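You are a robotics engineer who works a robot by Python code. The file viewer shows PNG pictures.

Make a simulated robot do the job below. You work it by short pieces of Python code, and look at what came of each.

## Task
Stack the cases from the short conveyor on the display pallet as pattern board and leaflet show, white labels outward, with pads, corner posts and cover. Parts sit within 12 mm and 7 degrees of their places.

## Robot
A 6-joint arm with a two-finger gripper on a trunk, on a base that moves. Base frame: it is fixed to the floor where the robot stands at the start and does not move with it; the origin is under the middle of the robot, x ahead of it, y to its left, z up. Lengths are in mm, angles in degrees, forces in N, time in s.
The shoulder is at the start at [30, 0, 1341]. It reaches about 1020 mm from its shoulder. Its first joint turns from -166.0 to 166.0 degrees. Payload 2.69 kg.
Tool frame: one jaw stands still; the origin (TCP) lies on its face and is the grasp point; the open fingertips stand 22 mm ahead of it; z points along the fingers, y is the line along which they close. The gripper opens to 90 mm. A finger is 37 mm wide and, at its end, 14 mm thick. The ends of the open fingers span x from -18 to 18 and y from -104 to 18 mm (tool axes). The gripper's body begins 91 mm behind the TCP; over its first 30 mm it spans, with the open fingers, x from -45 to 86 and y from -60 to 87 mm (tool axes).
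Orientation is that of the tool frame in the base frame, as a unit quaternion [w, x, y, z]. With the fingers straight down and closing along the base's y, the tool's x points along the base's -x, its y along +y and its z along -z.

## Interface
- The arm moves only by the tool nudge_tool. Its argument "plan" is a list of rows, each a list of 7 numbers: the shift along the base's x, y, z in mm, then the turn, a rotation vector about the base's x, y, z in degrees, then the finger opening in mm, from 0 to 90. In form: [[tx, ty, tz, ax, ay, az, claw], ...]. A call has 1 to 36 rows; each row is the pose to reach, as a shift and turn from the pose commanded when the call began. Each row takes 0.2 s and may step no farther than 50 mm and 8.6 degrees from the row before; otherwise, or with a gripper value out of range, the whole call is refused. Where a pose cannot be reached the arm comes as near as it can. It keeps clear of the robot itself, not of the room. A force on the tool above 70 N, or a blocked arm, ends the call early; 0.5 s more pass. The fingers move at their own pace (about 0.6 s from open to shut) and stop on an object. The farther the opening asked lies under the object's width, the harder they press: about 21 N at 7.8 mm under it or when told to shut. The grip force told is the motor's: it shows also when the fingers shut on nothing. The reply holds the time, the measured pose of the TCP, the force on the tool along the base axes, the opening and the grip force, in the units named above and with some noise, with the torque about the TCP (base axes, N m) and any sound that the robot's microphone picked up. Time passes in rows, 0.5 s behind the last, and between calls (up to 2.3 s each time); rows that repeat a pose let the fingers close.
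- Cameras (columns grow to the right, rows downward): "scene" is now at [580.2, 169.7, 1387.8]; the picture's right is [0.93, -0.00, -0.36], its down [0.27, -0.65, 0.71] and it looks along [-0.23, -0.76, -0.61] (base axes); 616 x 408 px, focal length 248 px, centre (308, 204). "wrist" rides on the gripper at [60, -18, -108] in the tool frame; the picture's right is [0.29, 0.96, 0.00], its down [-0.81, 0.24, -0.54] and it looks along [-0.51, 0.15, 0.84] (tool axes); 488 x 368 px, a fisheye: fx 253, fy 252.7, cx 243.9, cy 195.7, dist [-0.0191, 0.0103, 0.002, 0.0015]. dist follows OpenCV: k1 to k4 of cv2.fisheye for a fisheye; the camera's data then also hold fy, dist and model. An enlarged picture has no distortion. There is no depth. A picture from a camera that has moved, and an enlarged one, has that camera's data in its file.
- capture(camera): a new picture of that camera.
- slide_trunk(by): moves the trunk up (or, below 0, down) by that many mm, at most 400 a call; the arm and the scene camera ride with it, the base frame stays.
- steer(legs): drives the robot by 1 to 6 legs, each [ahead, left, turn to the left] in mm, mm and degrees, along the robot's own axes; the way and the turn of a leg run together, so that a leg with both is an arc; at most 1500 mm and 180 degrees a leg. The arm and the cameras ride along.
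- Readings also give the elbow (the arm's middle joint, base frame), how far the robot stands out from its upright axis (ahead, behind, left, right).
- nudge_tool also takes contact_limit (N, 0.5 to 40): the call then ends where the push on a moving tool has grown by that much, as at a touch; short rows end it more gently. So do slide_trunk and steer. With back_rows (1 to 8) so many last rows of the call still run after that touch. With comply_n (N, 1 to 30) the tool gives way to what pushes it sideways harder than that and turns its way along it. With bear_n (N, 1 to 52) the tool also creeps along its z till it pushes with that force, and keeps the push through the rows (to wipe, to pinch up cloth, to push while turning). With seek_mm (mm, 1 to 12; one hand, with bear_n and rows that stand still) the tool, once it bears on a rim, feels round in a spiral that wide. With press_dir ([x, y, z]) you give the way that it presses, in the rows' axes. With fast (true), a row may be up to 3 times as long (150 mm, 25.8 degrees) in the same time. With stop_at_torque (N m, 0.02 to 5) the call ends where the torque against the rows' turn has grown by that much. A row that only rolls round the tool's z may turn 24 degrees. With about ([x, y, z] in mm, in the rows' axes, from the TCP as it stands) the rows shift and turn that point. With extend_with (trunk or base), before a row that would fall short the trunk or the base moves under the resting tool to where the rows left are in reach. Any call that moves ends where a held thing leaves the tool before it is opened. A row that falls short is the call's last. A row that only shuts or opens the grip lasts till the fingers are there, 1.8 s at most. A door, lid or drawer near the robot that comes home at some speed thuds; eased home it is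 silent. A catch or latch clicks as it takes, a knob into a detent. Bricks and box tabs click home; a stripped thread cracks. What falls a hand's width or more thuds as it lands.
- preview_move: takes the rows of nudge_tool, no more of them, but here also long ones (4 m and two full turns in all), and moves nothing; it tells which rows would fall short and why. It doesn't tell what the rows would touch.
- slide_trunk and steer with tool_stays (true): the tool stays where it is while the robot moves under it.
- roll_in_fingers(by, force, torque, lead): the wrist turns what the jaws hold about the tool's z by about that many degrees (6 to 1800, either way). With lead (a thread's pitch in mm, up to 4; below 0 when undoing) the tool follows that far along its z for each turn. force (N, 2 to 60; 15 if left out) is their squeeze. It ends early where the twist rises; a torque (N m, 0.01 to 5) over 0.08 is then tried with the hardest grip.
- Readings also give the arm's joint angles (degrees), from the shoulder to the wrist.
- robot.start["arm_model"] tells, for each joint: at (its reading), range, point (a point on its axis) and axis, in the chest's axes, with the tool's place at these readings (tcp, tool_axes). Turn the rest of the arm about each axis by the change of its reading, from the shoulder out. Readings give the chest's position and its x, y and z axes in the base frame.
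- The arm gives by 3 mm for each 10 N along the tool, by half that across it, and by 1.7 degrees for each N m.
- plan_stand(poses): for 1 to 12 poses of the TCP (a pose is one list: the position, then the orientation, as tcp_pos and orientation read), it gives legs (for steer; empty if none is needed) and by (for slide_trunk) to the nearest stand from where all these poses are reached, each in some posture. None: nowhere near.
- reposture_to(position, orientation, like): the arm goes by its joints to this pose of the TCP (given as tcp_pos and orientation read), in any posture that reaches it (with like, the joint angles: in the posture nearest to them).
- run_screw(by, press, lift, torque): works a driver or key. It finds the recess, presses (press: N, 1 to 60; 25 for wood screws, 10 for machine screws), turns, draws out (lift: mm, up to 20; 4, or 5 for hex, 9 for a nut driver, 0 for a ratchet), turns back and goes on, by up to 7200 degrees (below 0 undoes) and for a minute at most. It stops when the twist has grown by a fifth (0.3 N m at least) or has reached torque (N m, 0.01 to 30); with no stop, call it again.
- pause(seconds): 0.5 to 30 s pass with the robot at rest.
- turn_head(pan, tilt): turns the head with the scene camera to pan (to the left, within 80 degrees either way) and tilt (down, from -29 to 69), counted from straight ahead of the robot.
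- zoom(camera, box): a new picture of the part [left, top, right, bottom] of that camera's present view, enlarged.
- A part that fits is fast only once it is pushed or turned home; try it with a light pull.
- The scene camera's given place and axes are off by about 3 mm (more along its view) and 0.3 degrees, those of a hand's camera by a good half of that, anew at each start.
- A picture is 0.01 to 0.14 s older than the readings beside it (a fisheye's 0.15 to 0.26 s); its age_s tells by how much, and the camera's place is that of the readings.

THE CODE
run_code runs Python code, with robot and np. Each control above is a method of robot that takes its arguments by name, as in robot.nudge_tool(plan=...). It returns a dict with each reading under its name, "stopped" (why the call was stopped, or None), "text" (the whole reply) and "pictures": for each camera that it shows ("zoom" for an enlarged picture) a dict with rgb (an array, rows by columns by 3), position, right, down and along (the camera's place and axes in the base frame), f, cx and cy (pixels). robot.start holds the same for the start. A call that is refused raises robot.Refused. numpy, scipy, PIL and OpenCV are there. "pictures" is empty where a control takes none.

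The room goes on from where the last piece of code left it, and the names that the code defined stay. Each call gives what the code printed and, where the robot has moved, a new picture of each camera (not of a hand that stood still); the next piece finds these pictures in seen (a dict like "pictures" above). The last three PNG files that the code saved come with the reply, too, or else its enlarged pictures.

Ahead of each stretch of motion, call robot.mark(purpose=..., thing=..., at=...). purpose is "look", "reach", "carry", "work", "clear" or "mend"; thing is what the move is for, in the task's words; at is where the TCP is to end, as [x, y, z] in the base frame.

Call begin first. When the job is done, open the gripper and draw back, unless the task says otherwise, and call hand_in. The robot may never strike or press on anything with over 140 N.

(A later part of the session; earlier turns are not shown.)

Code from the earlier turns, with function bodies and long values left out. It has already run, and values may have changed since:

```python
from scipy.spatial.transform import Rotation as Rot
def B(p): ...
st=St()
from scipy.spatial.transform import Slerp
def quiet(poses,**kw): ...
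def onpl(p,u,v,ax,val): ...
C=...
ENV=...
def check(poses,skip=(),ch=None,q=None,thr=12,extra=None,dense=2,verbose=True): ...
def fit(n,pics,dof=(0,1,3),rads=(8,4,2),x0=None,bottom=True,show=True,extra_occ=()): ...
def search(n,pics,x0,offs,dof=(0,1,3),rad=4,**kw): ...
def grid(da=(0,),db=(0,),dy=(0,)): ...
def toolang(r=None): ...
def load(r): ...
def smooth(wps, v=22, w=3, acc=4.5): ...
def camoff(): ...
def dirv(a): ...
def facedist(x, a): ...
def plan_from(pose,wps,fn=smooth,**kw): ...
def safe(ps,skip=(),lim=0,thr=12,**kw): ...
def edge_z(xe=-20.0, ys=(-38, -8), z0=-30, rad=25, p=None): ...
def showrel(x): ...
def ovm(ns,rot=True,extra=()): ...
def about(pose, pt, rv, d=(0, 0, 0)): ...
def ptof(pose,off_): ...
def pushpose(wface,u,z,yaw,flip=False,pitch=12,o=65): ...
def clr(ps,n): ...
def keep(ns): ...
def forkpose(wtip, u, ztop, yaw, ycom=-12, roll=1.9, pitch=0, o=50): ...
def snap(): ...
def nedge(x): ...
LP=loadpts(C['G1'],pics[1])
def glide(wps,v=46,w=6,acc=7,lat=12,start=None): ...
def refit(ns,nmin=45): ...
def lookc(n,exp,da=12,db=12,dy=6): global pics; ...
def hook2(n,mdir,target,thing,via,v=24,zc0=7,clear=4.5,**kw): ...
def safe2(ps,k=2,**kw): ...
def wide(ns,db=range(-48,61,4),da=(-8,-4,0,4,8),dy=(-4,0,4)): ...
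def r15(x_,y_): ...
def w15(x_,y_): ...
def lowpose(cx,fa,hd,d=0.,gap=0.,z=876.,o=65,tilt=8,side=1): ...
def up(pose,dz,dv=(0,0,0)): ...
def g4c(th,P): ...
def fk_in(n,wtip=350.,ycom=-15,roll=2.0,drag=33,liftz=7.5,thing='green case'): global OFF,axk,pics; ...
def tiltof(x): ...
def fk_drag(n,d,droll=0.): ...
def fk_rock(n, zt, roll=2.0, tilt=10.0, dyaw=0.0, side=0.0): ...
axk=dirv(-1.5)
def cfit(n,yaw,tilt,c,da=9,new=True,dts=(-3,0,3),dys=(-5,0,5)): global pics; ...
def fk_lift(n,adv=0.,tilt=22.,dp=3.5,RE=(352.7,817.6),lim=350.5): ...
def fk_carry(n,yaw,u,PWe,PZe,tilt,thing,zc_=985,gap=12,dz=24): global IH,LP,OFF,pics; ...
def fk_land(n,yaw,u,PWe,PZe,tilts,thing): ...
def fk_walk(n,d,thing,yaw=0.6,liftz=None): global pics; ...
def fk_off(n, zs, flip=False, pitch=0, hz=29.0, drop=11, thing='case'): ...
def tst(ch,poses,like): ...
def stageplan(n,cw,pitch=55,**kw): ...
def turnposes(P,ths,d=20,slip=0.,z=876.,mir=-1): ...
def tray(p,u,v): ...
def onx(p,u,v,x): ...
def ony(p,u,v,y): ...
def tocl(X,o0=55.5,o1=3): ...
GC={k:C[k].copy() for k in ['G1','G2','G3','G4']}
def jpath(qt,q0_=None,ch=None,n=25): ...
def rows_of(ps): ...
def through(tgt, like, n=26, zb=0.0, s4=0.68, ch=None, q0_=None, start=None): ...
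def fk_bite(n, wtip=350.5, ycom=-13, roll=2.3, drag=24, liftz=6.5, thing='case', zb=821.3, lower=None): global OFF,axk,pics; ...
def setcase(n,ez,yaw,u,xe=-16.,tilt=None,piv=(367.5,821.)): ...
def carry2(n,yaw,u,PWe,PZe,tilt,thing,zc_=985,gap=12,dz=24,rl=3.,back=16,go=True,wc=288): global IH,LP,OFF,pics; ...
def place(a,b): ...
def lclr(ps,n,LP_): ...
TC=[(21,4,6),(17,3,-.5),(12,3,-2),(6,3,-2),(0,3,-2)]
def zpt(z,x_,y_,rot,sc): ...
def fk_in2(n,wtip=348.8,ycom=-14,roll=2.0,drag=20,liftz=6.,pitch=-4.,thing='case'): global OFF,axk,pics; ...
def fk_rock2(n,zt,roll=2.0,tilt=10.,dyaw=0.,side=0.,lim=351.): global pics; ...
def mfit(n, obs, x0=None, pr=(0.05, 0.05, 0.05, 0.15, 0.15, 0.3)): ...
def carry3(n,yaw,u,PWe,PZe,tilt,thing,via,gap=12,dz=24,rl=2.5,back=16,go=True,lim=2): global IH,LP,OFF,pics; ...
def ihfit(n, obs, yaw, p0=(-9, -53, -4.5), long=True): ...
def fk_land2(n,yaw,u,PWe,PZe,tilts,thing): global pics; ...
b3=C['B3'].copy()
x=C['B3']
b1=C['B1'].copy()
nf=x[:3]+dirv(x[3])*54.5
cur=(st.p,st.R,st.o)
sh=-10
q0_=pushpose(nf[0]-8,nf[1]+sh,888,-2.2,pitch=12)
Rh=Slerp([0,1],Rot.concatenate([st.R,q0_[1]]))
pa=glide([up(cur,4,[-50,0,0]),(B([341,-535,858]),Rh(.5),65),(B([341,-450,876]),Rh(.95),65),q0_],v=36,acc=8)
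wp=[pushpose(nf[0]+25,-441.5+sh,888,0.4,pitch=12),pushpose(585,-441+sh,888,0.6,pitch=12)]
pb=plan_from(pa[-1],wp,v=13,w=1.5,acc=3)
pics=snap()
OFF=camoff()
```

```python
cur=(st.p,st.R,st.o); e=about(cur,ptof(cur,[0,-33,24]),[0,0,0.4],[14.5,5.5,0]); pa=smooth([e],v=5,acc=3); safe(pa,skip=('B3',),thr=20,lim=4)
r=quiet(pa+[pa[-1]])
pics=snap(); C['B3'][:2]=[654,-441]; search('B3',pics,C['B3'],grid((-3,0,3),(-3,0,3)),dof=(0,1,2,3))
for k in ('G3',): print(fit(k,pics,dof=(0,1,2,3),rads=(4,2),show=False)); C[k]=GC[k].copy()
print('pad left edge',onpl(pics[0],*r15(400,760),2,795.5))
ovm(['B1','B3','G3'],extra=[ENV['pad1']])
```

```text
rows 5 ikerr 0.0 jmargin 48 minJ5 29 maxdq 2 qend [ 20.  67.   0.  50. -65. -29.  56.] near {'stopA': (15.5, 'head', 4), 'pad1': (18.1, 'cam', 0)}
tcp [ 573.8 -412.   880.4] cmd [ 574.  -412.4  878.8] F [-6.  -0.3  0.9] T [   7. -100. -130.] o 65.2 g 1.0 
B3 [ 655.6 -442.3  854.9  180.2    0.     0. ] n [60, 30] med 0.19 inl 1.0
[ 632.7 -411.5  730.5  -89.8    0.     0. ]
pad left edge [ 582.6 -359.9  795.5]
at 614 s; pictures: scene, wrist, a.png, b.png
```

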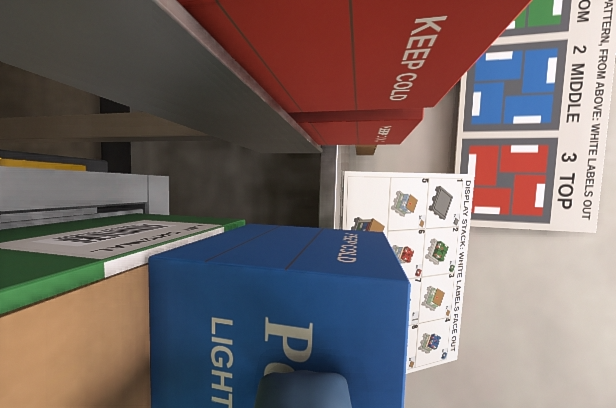

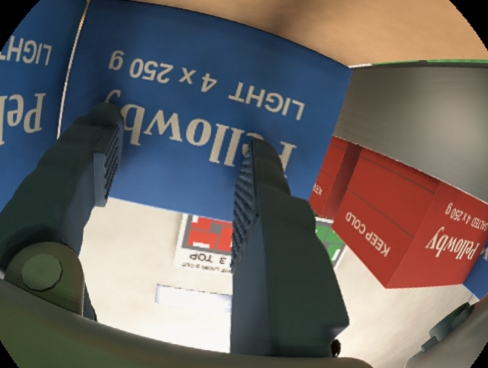

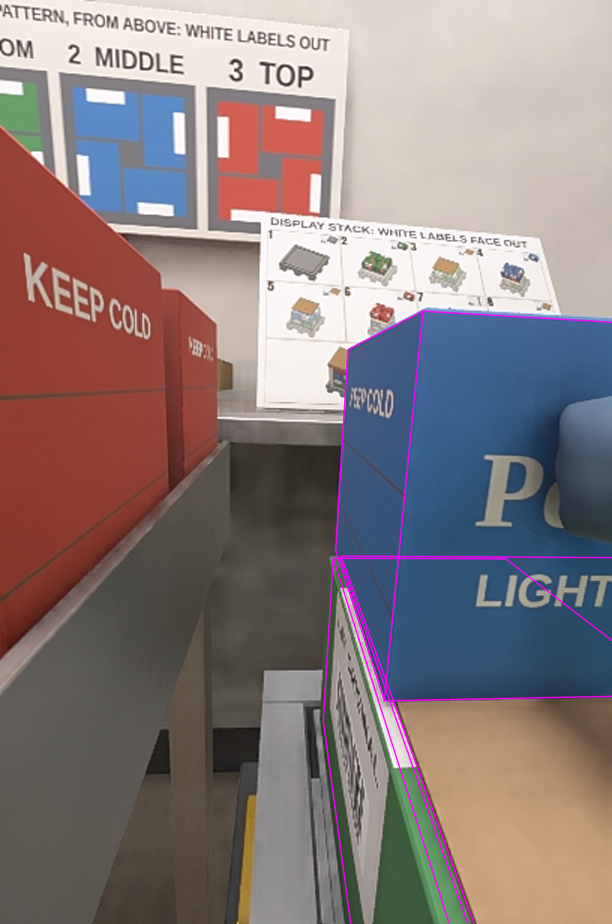

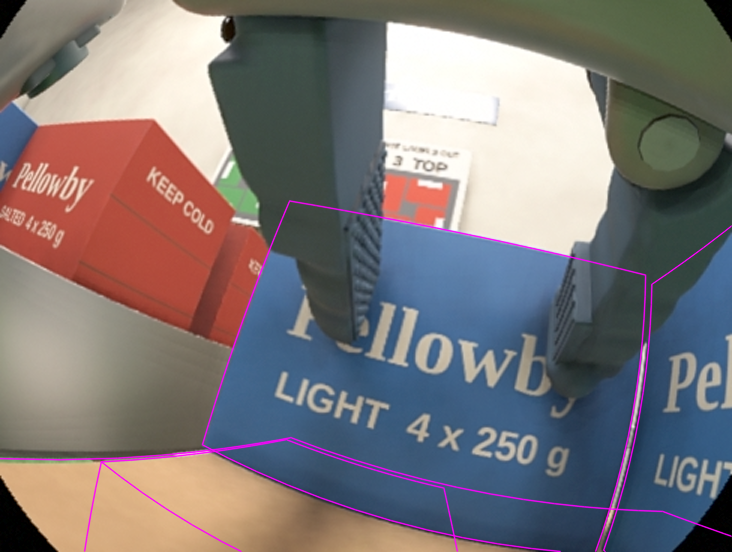

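```python
keep(['B3']); BL={'B3':C['B3'].copy()}; C['B3'][2]=853.8; x=C['B1']; OFF=np.array([2.5,0.3,0.]); cur=(st.p,st.R,st.o)
q0_=pushpose(436,-587.5,886,0.6,pitch=12)
pa=glide([up(cur,2,[-60,0,0]),(B([412,-425,881]),st.R,65),(B([396,-505,879]),q0_[1],65),q0_],v=44,acc=8); print(clr(pa,'B1')); safe2(pa,1,thr=20,lim=3)
wp=[pushpose(470,-586,886,0.8,pitch=12),pushpose(532,-582,886,0.8,pitch=12)]
pb=plan_from(pa[-1],wp,v=13,w=1.5,acc=3); safe(pa[1:]+pb,skip=('B1',),thr=25,lim=3)
robot.mark(purpose='reach',thing='lengthwise blue case on the pad',at=list(map(float,q0_[0]))); r=quiet(pa)
robot.mark(purpose='work',thing='push the blue case to the back right',at=list(map(float,wp[-1][0]))); r=quiet(pb+[pb[-1]])
pics=snap(); OFF=camoff(); print(OFF); C['B1'][:4]=[614,-583,854,90.6]
for n in ('B1','B3'): search(n,pics,C[n],grid((-6,-3,0,3,6),(-6,-3,0,3,6),(-2,0,2)),dof=(0,1,2,3))
ovm(['B1','B3','G2'],extra=[ENV['pad1']])
```

```text
[42, 42, 42, 42, 43, 44, 41, 34, 22, 18, 21, 18, 13, 8, 7]
rows 14 ikerr 0.0 jmargin 54 minJ5 31 maxdq 9 qend [ 36.  54.   0.  76. -65. -47.  44.] near {'stopA': (15.3, 'head', 0), 'pad1': (18.7, 'cam', 0), 'B1': (4.2, 'mov', 13), 'B3': (11.4, 'mov', 0)}
rows 26 ikerr 0.0 jmargin 49 minJ5 31 maxdq 9 qend [ 31.  67.   0.  51. -75. -39.  61.] near {'stopA': (15.3, 'head', 0), 'pad1': (18.4, 'cam', 0), 'G1': (21.6, 'cam', 0), 'B3': (4.2, 'mov', 0)}
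tcp [ 409.5 -554.3  877.4] cmd [ 410.8 -554.4  876.8] F [0.2 0.6 0.5] T [-39. -23.   0.] o 65.2 g 0.0 
tcp [ 506.  -550.2  876.7] cmd [ 506.6 -549.   876.8] F [-4.1  1.4 -0.3] T [ 58.  -2. -70.] o 65.2 g 0.3 
[ 1.1  0.5 -0.5]
B1 [ 615.1 -586.7  853.9   89.8    0.     0. ] n [31, 31] med 0.08 inl 0.98
B3 [ 655.7 -442.9  854.3  180.     0.     0. ] n [54, 23] med 0.12 inl 0.99
at 620 s; pictures: scene, wrist, a.png, b.png
```

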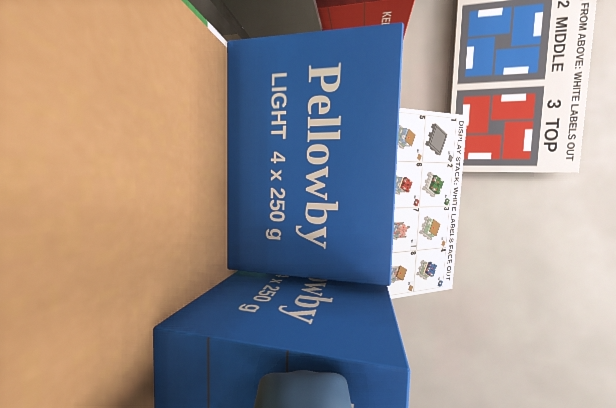

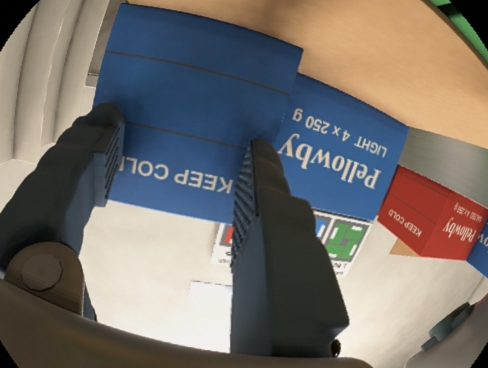

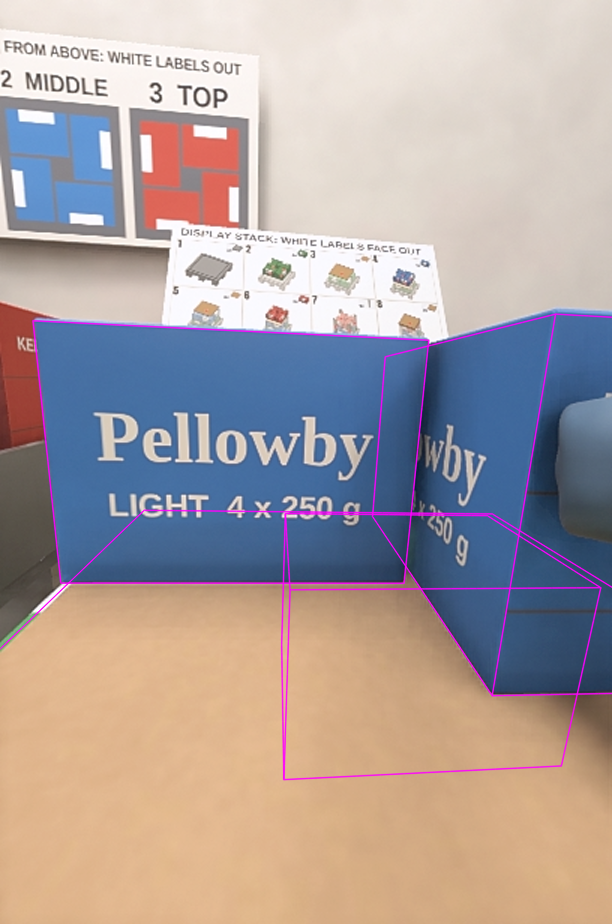

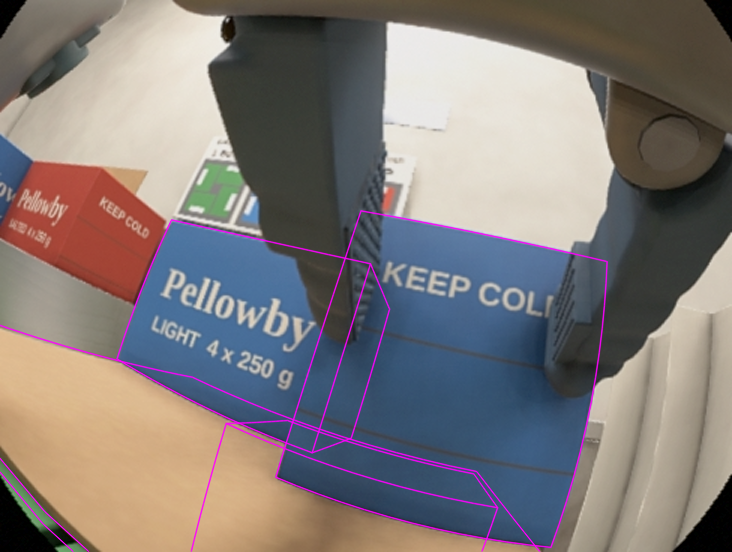

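```python
cur=(st.p,st.R,st.o); e=about(cur,ptof(cur,[0,-33,24]),[0,0,1.0],[12.5,5.5,0]); pa=smooth([e],v=5,acc=3); check(pa,skip=('B1',),thr=20)
r=quiet(pa+[pa[-1]])
pics=snap(); C['B1'][:2]=[628,-583]
for n in ('B1','B3'): search(n,pics,C[n],grid((-3,0,3),(-3,0,3)),dof=(0,1,2,3))
ovm(['B1','B3'],extra=[ENV['pad1']])
```

```text
rows 5 ikerr 0.0 jmargin 45 minJ5 39 maxdq 2 qend [ 31.  68.   0.  47. -77. -39.  64.] near {}
tcp [ 517.4 -543.9  877.1] cmd [ 518.6 -544.   876.8] F [-5.8 -1.4  1.2] T [  73.  -71. -250.] o 65.3 g 1.9 
B1 [ 625.5 -583.9  854.1   90.2    0.     0. ] n [24, 30] med 0.14 inl 1.0
B3 [ 655.1 -442.9  854.3  179.9    0.     0. ] n [53, 28] med 0.19 inl 0.98
at 621 s; pictures: scene, wrist, a.png, b.png
```

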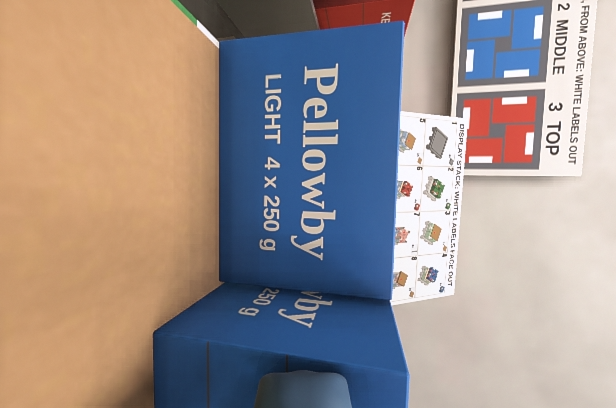

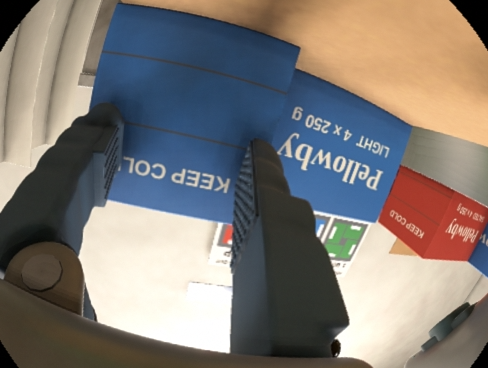

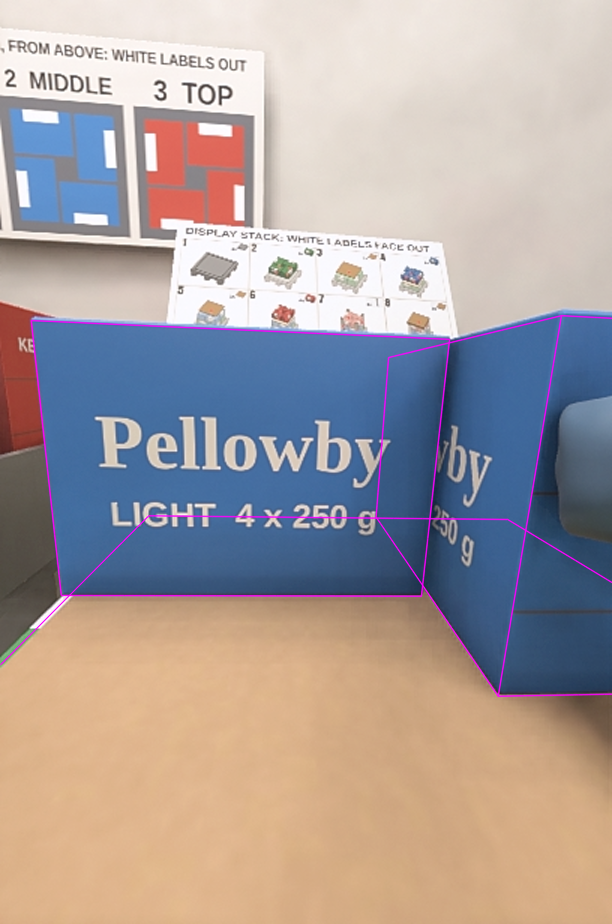

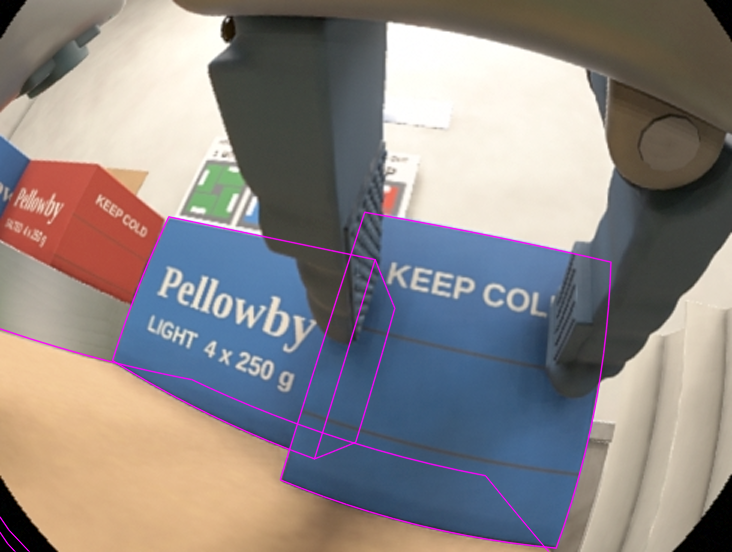

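```python
cur=(st.p,st.R,st.o); e=up(cur,0,[2.5,2,0]); p0=smooth([e],v=4,acc=3); C['B1'][:3]=[627.5,-582.8,853.8]; C['B3'][2]=853.8; BL['B1']=C['B1'].copy()
OFF=np.array([2.3,0.3,-1.]); x=C['B2']; pre=forkpose(316,x[1],821-8,3.6,ycom=-12,roll=2.3); Rh=Slerp([0,1],Rot.concatenate([st.R,pre[1]]))
pa=plan_from(p0[-1],[up(e,2,[-50,0,0]),(B([345,-490,878]),Rh(.3),60),(B([285,-330,850]),Rh(.8),52),(B([272,-60,805]),pre[1],50),pre],fn=glide,v=48,acc=8); safe2(pa,2,thr=25,lim=4)
r=quiet(p0)
robot.mark(purpose='reach',thing='label-front blue case at the rail',at=list(map(float,pre[0]))); r=quiet(pa)
pics=snap(); OFF=camoff(); print(OFF)
search('B2',pics,C['B2'],grid((-6,-3,0,3,6),(-6,-3,0,3,6),(-2,0,2)),dof=(0,1,2,3)); C['B4'][2]=879.3; search('B4',pics,C['B4'],grid((-6,-3,0,3,6),(-6,-3,0,3,6),(-2,0,2)),dof=(0,1,3))
ovm(['B2','B4','R1'])
```

```text
rows 22 ikerr 0.0 jmargin 17 minJ5 42 maxdq 11 qend [-33.  54.   0. 111.  30. -77.  -5.] near {'B2': (15.2, 'fix', 21)}
tcp [ 519.1 -544.5  877. ] cmd [ 521.1 -542.   876.8] F [-4.4 -2.2  1.2] T [  -5.  -80. -230.] o 65.9 g 1.1 
tcp [294.6  93.2 793.7] cmd [294.2  93.  795.2] F [-0.5  0.2  0.2] T [11. 17. 20.] o 50.1 g 0.0 
[ 1.  -1.   0.6]
B2 [386.9  83.1 880.    0.4   0.    0. ] n [33, 21] med 0.26 inl 0.91
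B4 [541.6 -54.  879.3 -90.3   0.    0. ] n [1] med 0.0 inl 1.0
at 628 s; pictures: scene, wrist, a.png, b.png
```

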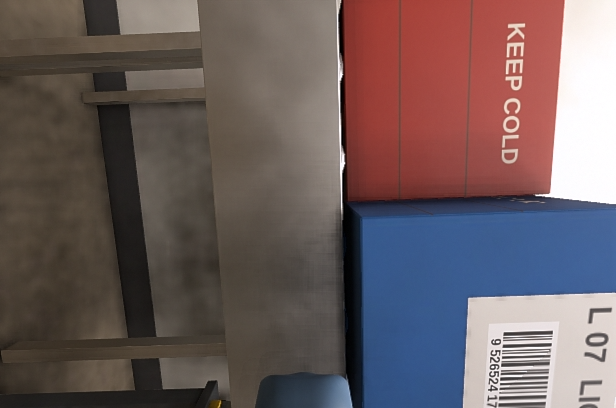

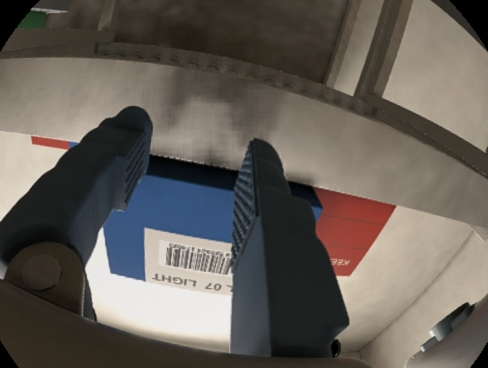

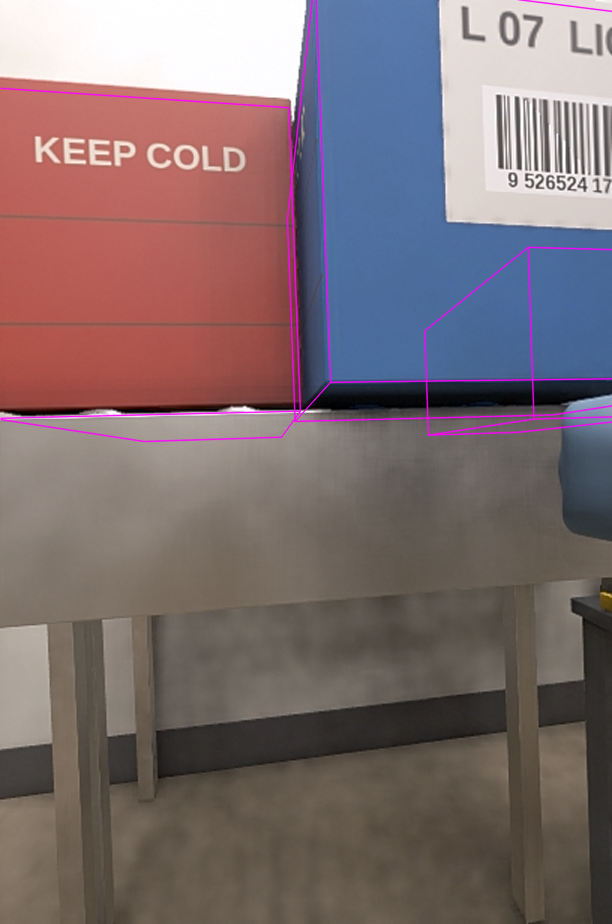

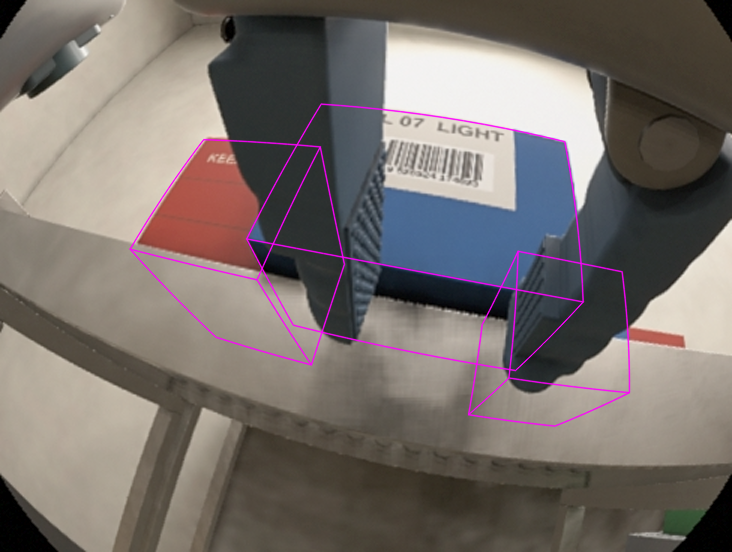

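```python
C['B4'][:4]=[547.7,-53.9,879.3,-88.4]
x=fk_in2('B2',wtip=351,ycom=3,roll=3.8,drag=11,liftz=3.5,pitch=0,thing='blue case'); ovm(['B2'])
```

```text
tcp [328.6  75.2 799.6] cmd [327.8  75.9 798.9] F [-0.5  0.5  0.1] T [-31.   8.   0.] o 50.1 g 0.1 
tcp [318.   75.  807.7] cmd [316.3  75.8 808.9] F [ 2.3 -0.8 -7.2] T [-96. 182. -10.] o 50.1 g 0.1 
Fz -7.2 y 13 z 25 [3.2 0.5 3.4]
B2 [380.7  84.8 881.7   0.4   1.8   0.3] n [41, 33] med 0.24 inl 0.99
  near edge at mov [-19.3   5.5] at fix [-15.9   8.8] centre [-72.7  10.7  64.8] camoff [ 0.6  1.  -0.1]
bottom centre w 378.8
at 631 s; pictures: scene, wrist, a.png, b.png
```

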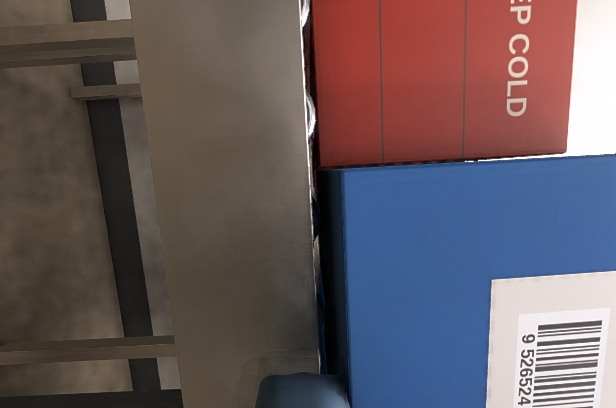

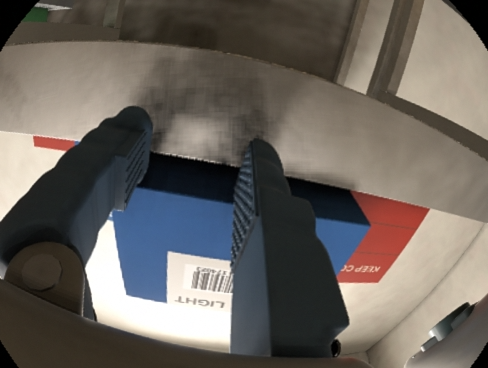

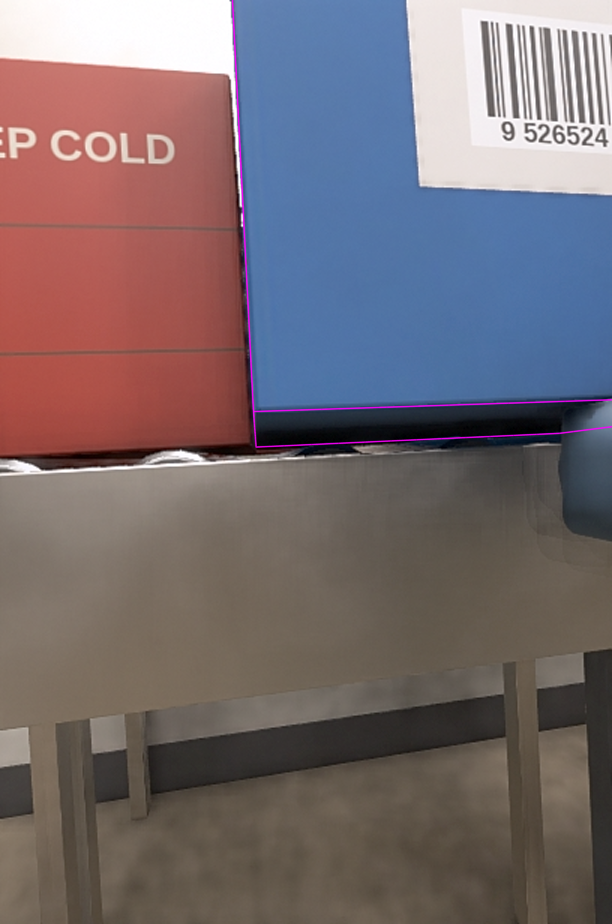

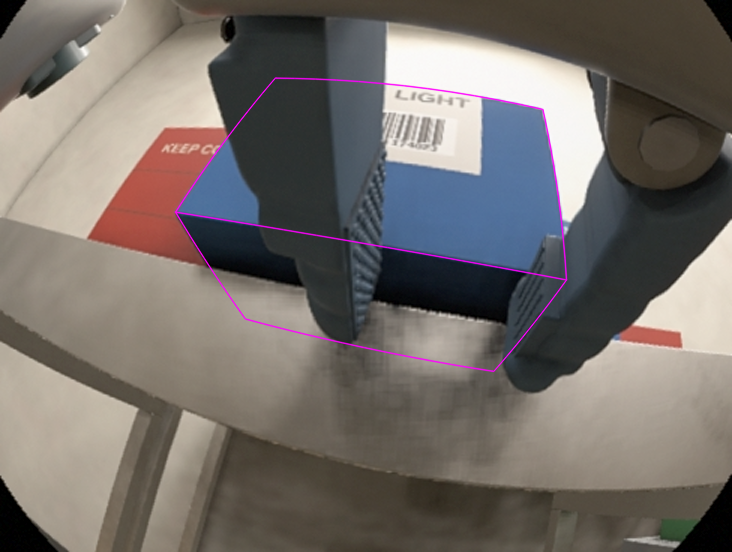

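```python
OFF=np.array([0.8,0.3,0.]); C['B2'][1]=84
x=fk_bite('B2',wtip=351,ycom=-13,roll=2.3,drag=28,liftz=3.8,thing='blue case',zb=821.6); ovm(['B2'])
```

```text
tcp [299.2  94.2 807.8] cmd [299.2  94.  808.6] F [ 0.7  0.4 -6.1] T [ 46. 125.  30.] o 50.1 g 0.0 
Fz -6.1 y -8 z 21 [3.6 0.4 2.6]
B2 [362.1  84.8 880.9  -1.2   1.9   0.1] n [30, 35] med 0.15 inl 1.0
  near edge at mov [-18.6   2.6] at fix [-15.9   7.7] centre [-73.4  -9.3  62.5] camoff [0.6 0.4 0.3]
bottom centre w 360.2
at 635 s; pictures: scene, wrist, a.png, b.png
```

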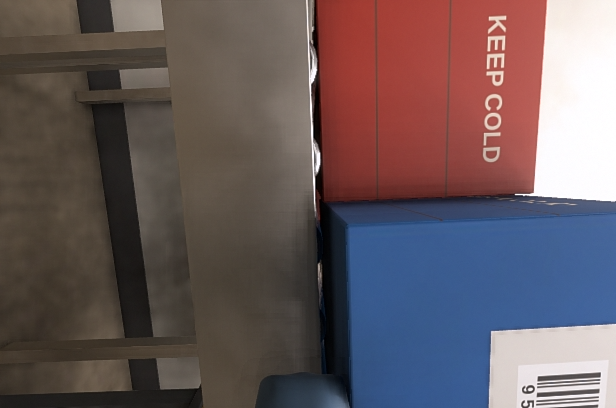

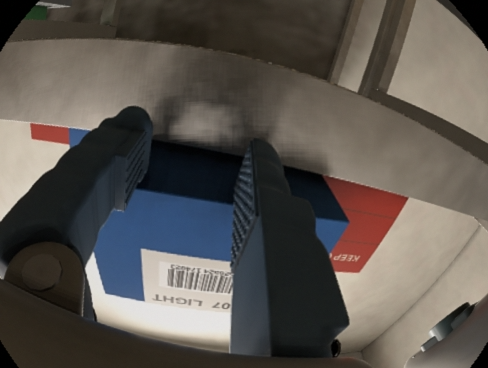

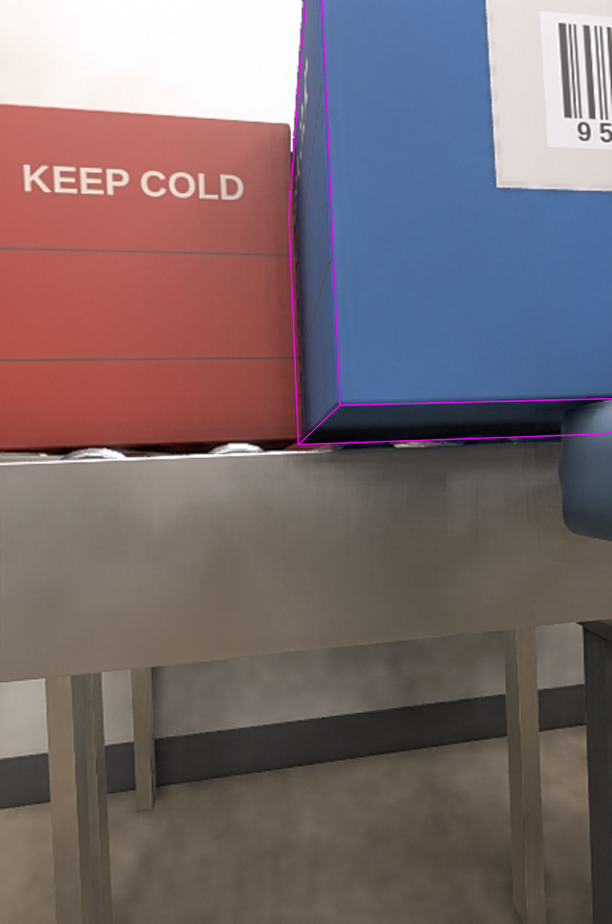

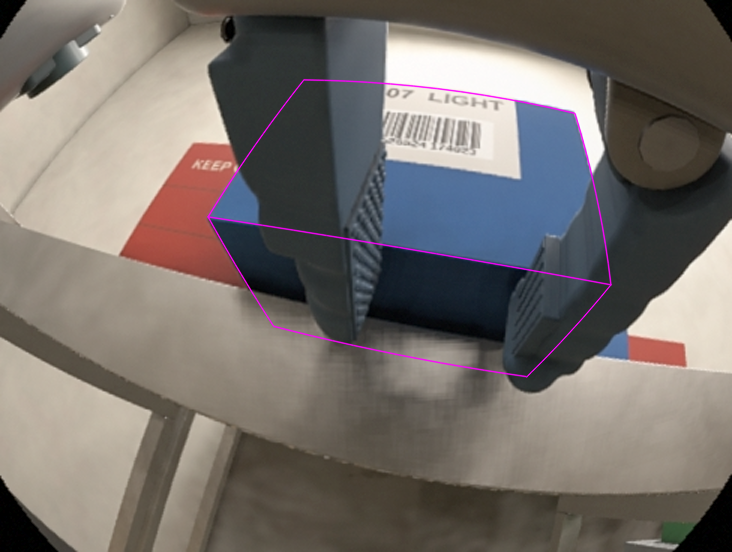

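```python
cur=(st.p,st.R,st.o); r=quiet(smooth([up(cur,0,-axk*8)],v=6,acc=3)); pics=snap(); x0=C['B2'].copy(); x0[0]-=5
x=search('B2',pics,x0,grid((-3,0,3),(0,)),dof=(0,1,2,3,4,5)); showrel(x); cw=x[0]+58*np.sin(np.radians(tiltof(x))); print('cw',cw)
assert 350<cw<359 and nedge(x)(7)[2]<16
x=fk_rock2('B2',-22,dyaw=-1.5,side=2); x=search('B2',pics,x,grid((-2,0,2),(-2,0,2)),dof=(0,1,2,3,4,5)); showrel(x); print(tiltof(x)); ovm(['B2'])
```

```text
tcp [291.8  93.4 806.7] cmd [291.2  94.  808.6] F [ 3.4 -0.2 -6.5] T [ 90. 156.  20.] o 50.1 g 0.0 
B2 [356.1  84.2 880.9  -1.3   1.8   0.2] n [31, 36] med 0.1 inl 1.0
  near edge at mov [-18.4   4.9] at fix [-15.7  10.1] centre [-73.3  -9.3  64.7] camoff [0.9 1.  0.2]
cw 354.30795743948886
adv 32.1 lead 350.8
tcp [323.7  95.8 796.9] cmd [325.2  95.4 796. ] F [-2.3 -0.3 -3.7] T [ -24. -128.   20.] o 50.1 g 0.1 
Fz -3.7 y 6 z -35 [ 1.9 -5.5  1.3]
edge [-21.5, -19.75] expected -22.0
N [303.1 101.2 810.6] tilt 9.2 [347.4  84.2 876.8  -1.3  -9.2  -0. ]
  near edge at mov [-17.8 -22.4] at fix [-16.  -18.8] centre [-78.1 -10.1  30.9] camoff [ 1.5  0.2 -0.3]
B2 [346.4  85.2 877.3  -0.1 -10.6   0.3] n [22, 27] med 0.21 inl 0.98
  near edge at mov [-16.8 -20.7] at fix [-15.4 -18.5] centre [-78.7  -9.1  30. ] camoff [ 1.5  0.2 -0.3]
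10.568025436862907
at 639 s; pictures: scene, wrist, a.png, b.png
```

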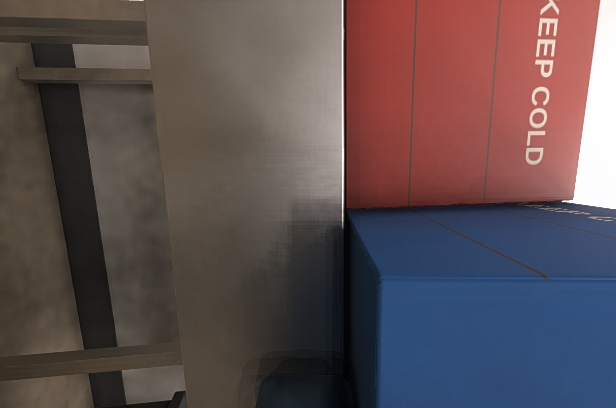

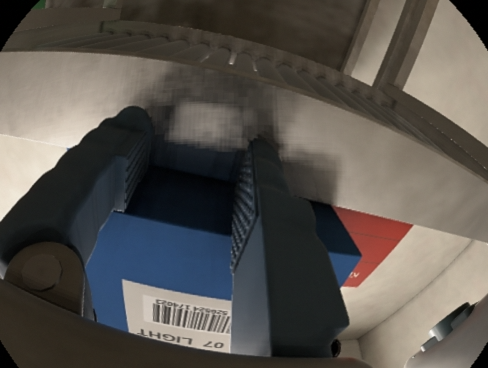

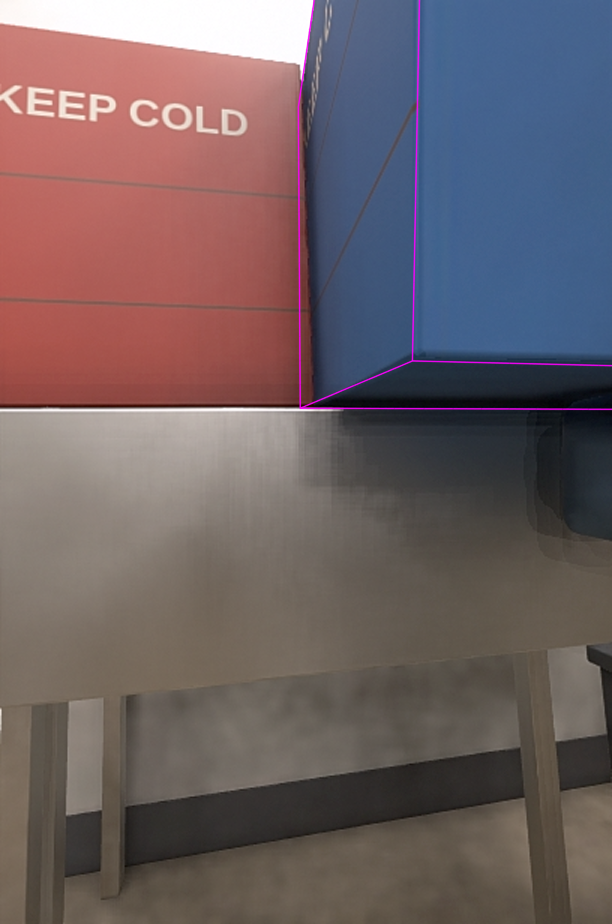

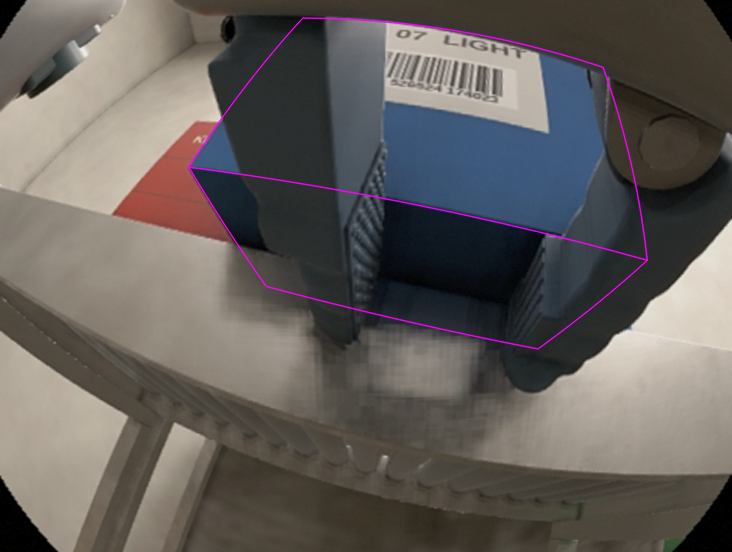

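```python
def fk_lift2(n,tilt=22.,dp=3.5,RE=(352.7,817.6),lim=350.5):
    global pics
    x=C[n]; e=nedge(x)(7); cur=(st.p,st.R,st.o); ta=toolang(); co=camoff(); hd=facedist(x,180)[0]
    N0=ptof(cur,[e[0],7,e[2]]); w1=about(cur,N0,[0,-(tilt-2+ta[1]),0])
    lead=max(ptof(w1,[15,7,24.5])[0],ptof(w1,[16,-57,21.2])[0]); s2=np.hypot(RE[0]+co[0]-N0[0],RE[1]+co[2]-N0[2])
    Nw=min(N0[0]+lim-lead,RE[0]+co[0]-s2*np.cos(np.radians(tilt))-1); Nz=RE[1]+co[2]-(RE[0]+co[0]-Nw)*np.tan(np.radians(tilt))
    d=np.array([Nw-N0[0],0,Nz-N0[2]]); w1=up(w1,0,d); w2=about(w1,N0+d,[0,-(2+dp+1),0],[-2,0,0]); w3=up(w2,17,[-9,0,0]); print('shift',d)
    pa=smooth([w1,w2,w3],v=8,w=2.8,acc=3); safe(pa,skip=(n,'conv'))
    r=quiet(pa+[pa[-1]]*2); print(load(r),toolang())
    pics=snap(); xe=-19.7 if hd>60 else -16.; ez=edge_z(xe=xe,z0=e[2]-4,rad=16); print('edge',ez)
    return setcase(n,ez[1]+(ez[1]-ez[0])/2,x[3],x[1],xe=xe,tilt=-toolang()[1]-(3.3 if hd>60 else 0.2))
robot.mark(purpose='carry',thing='blue case',at=list(map(float,B([390,-545,810]))))
x=fk_lift2('B2'); x=search('B2',pics,x,grid((-2,0,2),(-2,0,2)),dof=(0,1,2,3,4,5)); showrel(x); print(tiltof(x)); ovm(['B2'])
```

```text
shift [ -5.4   0.  -14.6]
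rows 13 ikerr 0.0 jmargin 12 minJ5 81 maxdq 3 qend [ -31.   68.    0.   97.   27. -103.   -7.] near {}
tcp [311.7  95.7 803.1] cmd [312.4  95.4 806.6] F [ -0.1  -0.  -11.2] T [ 87. -68.  20.] o 50.5 g 0.3 
Fz -11.2 y -8 z -6 [  2.  -26.    0.6]
edge [-25.790036266269674, -23.040036266269674]
N [283.1 101.2 809.1] tilt 25.8 [306.9  85.2 885.3  -0.1 -25.8   0. ]
  near edge at mov [-17.9 -23.8] at fix [-16.  -21.6] centre [-74.5  -9.1  32.7] camoff [2.6 0.  2.4]
B2 [306.1  86.  884.9  -0.1 -26.1  -0.5] n [25, 33] med 0.21 inl 1.0
  near edge at mov [-17.9 -24.4] at fix [-15.5 -22.2] centre [-74.4  -8.2  31.7] camoff [2.6 0.  2.4]
26.110957875728875
at 642 s; pictures: scene, wrist, a.png, b.png
```

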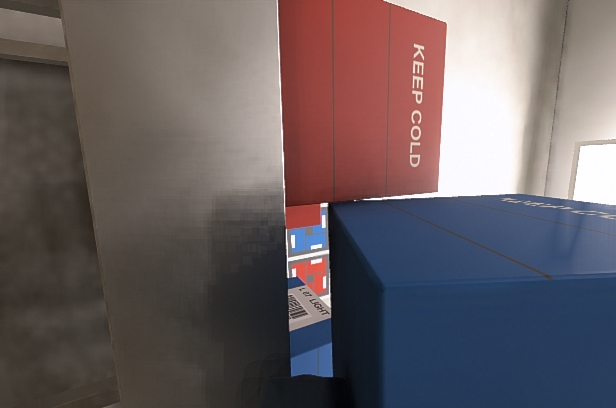

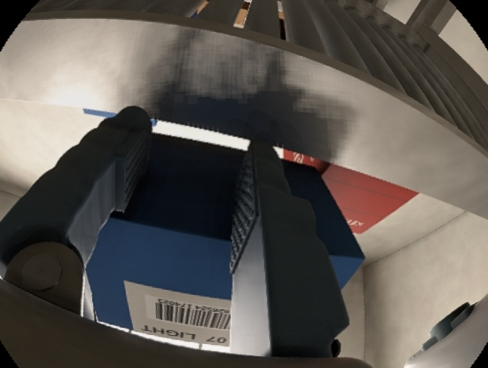

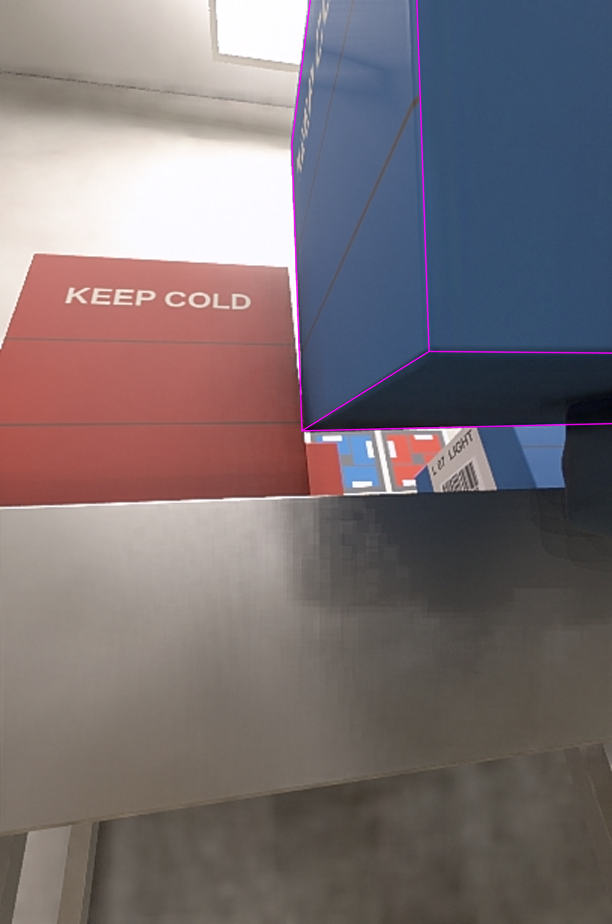

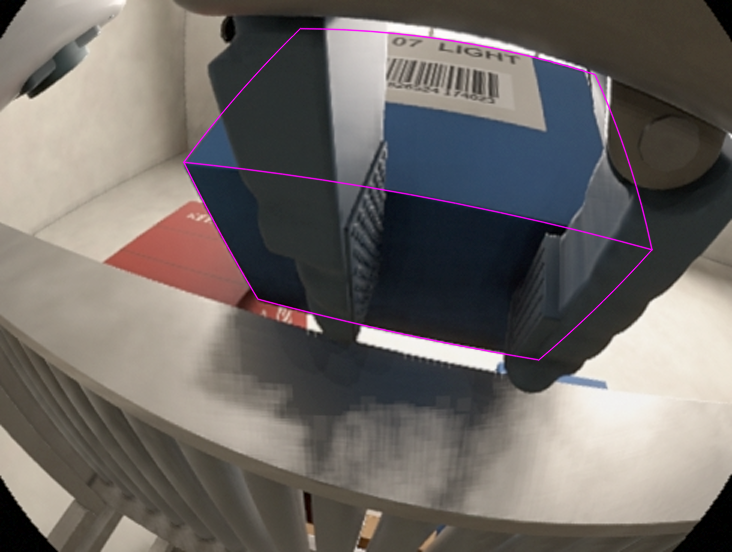

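```python
C['R1'][1]=226
via=[(292,-60,870),(296,-300,872),(340,15,835)]
pa=carry3('B2',0.6,-555,431,795.5,22,'blue case',via,go=False,rl=3); print(lclr(pa,'R1',LP)[:6],lclr(pa,'stopA',LP))
x=carry3('B2',0.6,-555,431,795.5,22,'blue case',via,rl=3); ovm(['B2','G4','G1'],extra=[ENV['pad1']])
```

```text
[ 393.4 -544.1  788.3]
rows 24 ikerr 0.0 jmargin 8 minJ5 85 maxdq 7 qend [ 35.  77.   0.  70. -35. -85.  21.] near {'conv': (12.6, 'mov', 0), 'pad1': (18.5, 'fix', 23), 'G1': (12.3, 'fix', 23), 'R1': (4.4, 'load', 0), 'G4': (8.7, 'mov', 23)}
[5.4, 5.6, 8.0, 17.1, 36.6, 64.4] [278.7, 279.2, 278.5, 272.1, 254.5, 228.1, 193.9, 153.1, 113.0, 79.6, 63.3, 65.1, 66.1, 66.2, 65.6, 79.0, 109.3, 142.0, 167.3, 180.4, 185.9, 187.7, 188.0, 188.0]
[ 393.4 -544.1  788.3]
rows 21 ikerr 0.0 jmargin 8 minJ5 85 maxdq 7 qend [ 35.  77.   0.  70. -35. -85.  21.] near {'G1': (12.3, 'fix', 20), 'G4': (8.7, 'mov', 20)}
tcp [ 394.4 -545.4  787.2] cmd [ 393.4 -544.1  788.3] F [  0.2  -0.6 -10.9] T [ 86.   4. -10.] o 50.5 g 0.4 
Fz -10.9 y -8 z 0 [  3.  -21.8   1.6]
B2 [ 393.  -557.5  868.    -0.7  -21.9    0.9] n [30, 25] med 0.13 inl 1.0
  near edge at mov [-18.2 -27.3] at fix [-15.7 -23.6] centre [-74.6  -9.5  30. ] camoff [1.  1.7 0.5]
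at 647 s; pictures: scene, wrist, a.png, b.png
```

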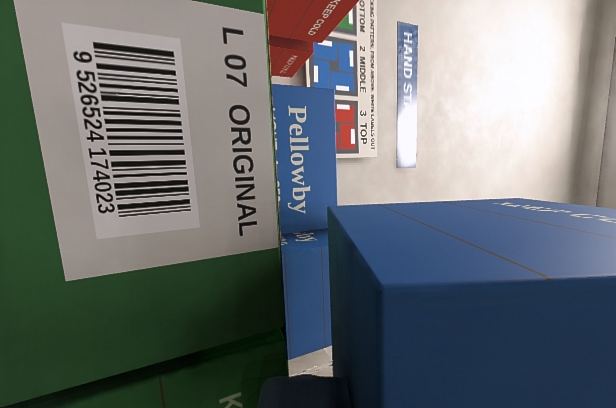

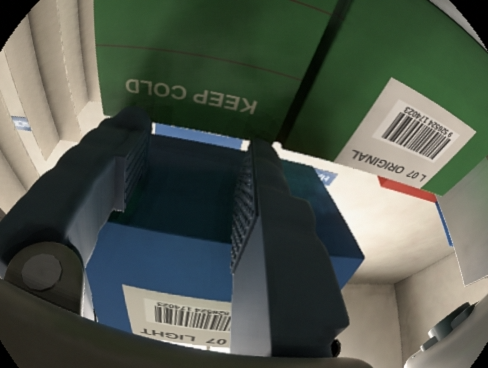

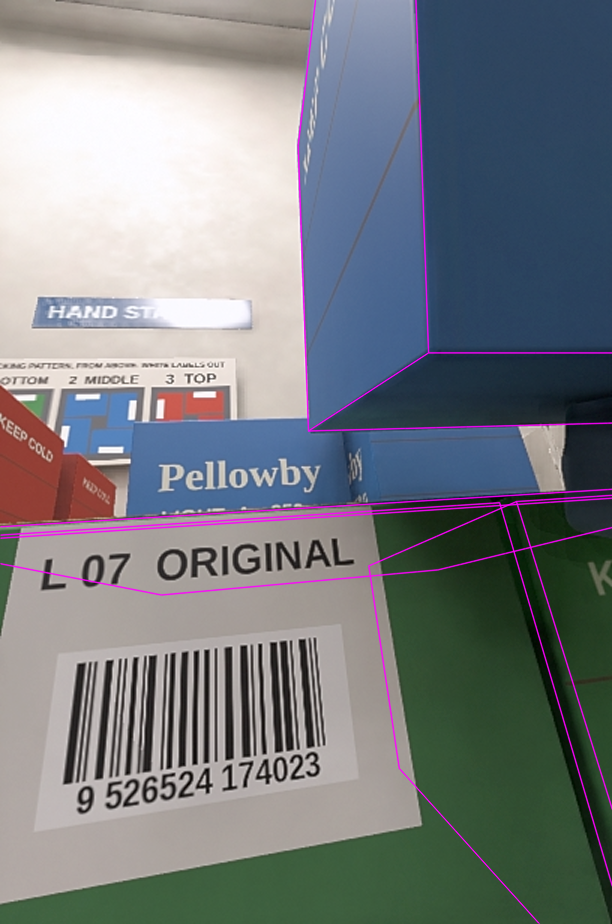

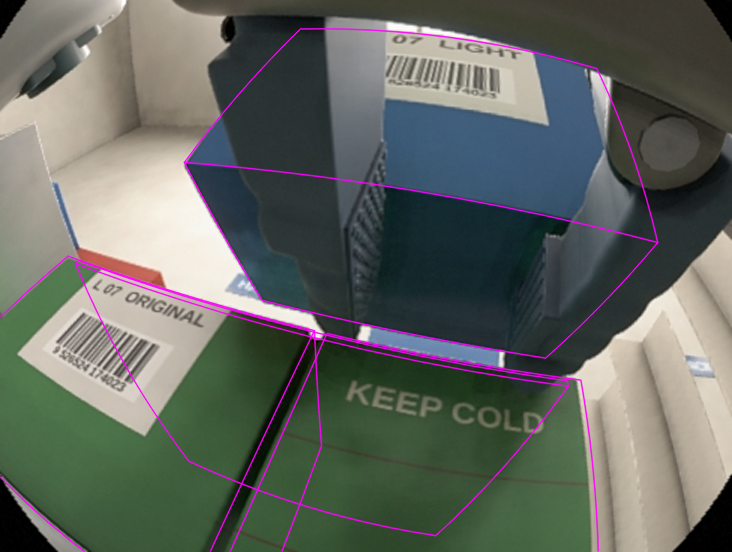

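```python
OFF=np.array([1.8,1.6,1.8])
x=fk_land2('B2',0.6,-555,431,795.5,TC,'blue case'); x=search('B2',pics,x,grid((-2,0,2),(-2,0,2)),dof=(0,1,2,3,4,5)); showrel(x); print(tiltof(x)); ovm(['B2','G4','G1'],extra=[ENV['pad1']])
```

```text
rows 14 ikerr 0.0 jmargin 30 minJ5 63 maxdq 2 qend [ 35.  67.   0.  78. -45. -63.  27.] near {'G4': (0.8, 'mov', 4)}
tcp [ 403.8 -546.4  778.6] cmd [ 404.6 -543.1  779.3] F [-4.2  0.3 -2.4] T [ 43. -99.   0.] o 49.7 g 0.0 
Fz -2.4 y -18 z -41 [4.2 0.1 2.5]
edge [-30.894219740539164, -28.894219740539164]
N [ 374.2 -541.4  796.7] tilt -0.6 [ 429.6 -555.   854.3    0.6    0.6    0. ]
  near edge at mov [-18.8 -31.7] at fix [-16.  -27.8] centre [-74.4  -7.9  26.3] camoff [ 2.2  2.6 -1. ]
B2 [ 428.3 -556.   856.     2.3   -2.     0.3] n [34, 24] med 0.19 inl 1.0
  near edge at mov [-17.8 -28.9] at fix [-15.3 -26.9] centre [-76.2  -8.7  25. ] camoff [ 2.2  2.6 -1. ]
1.94162842529335
at 651 s; pictures: scene, wrist, a.png, b.png
```

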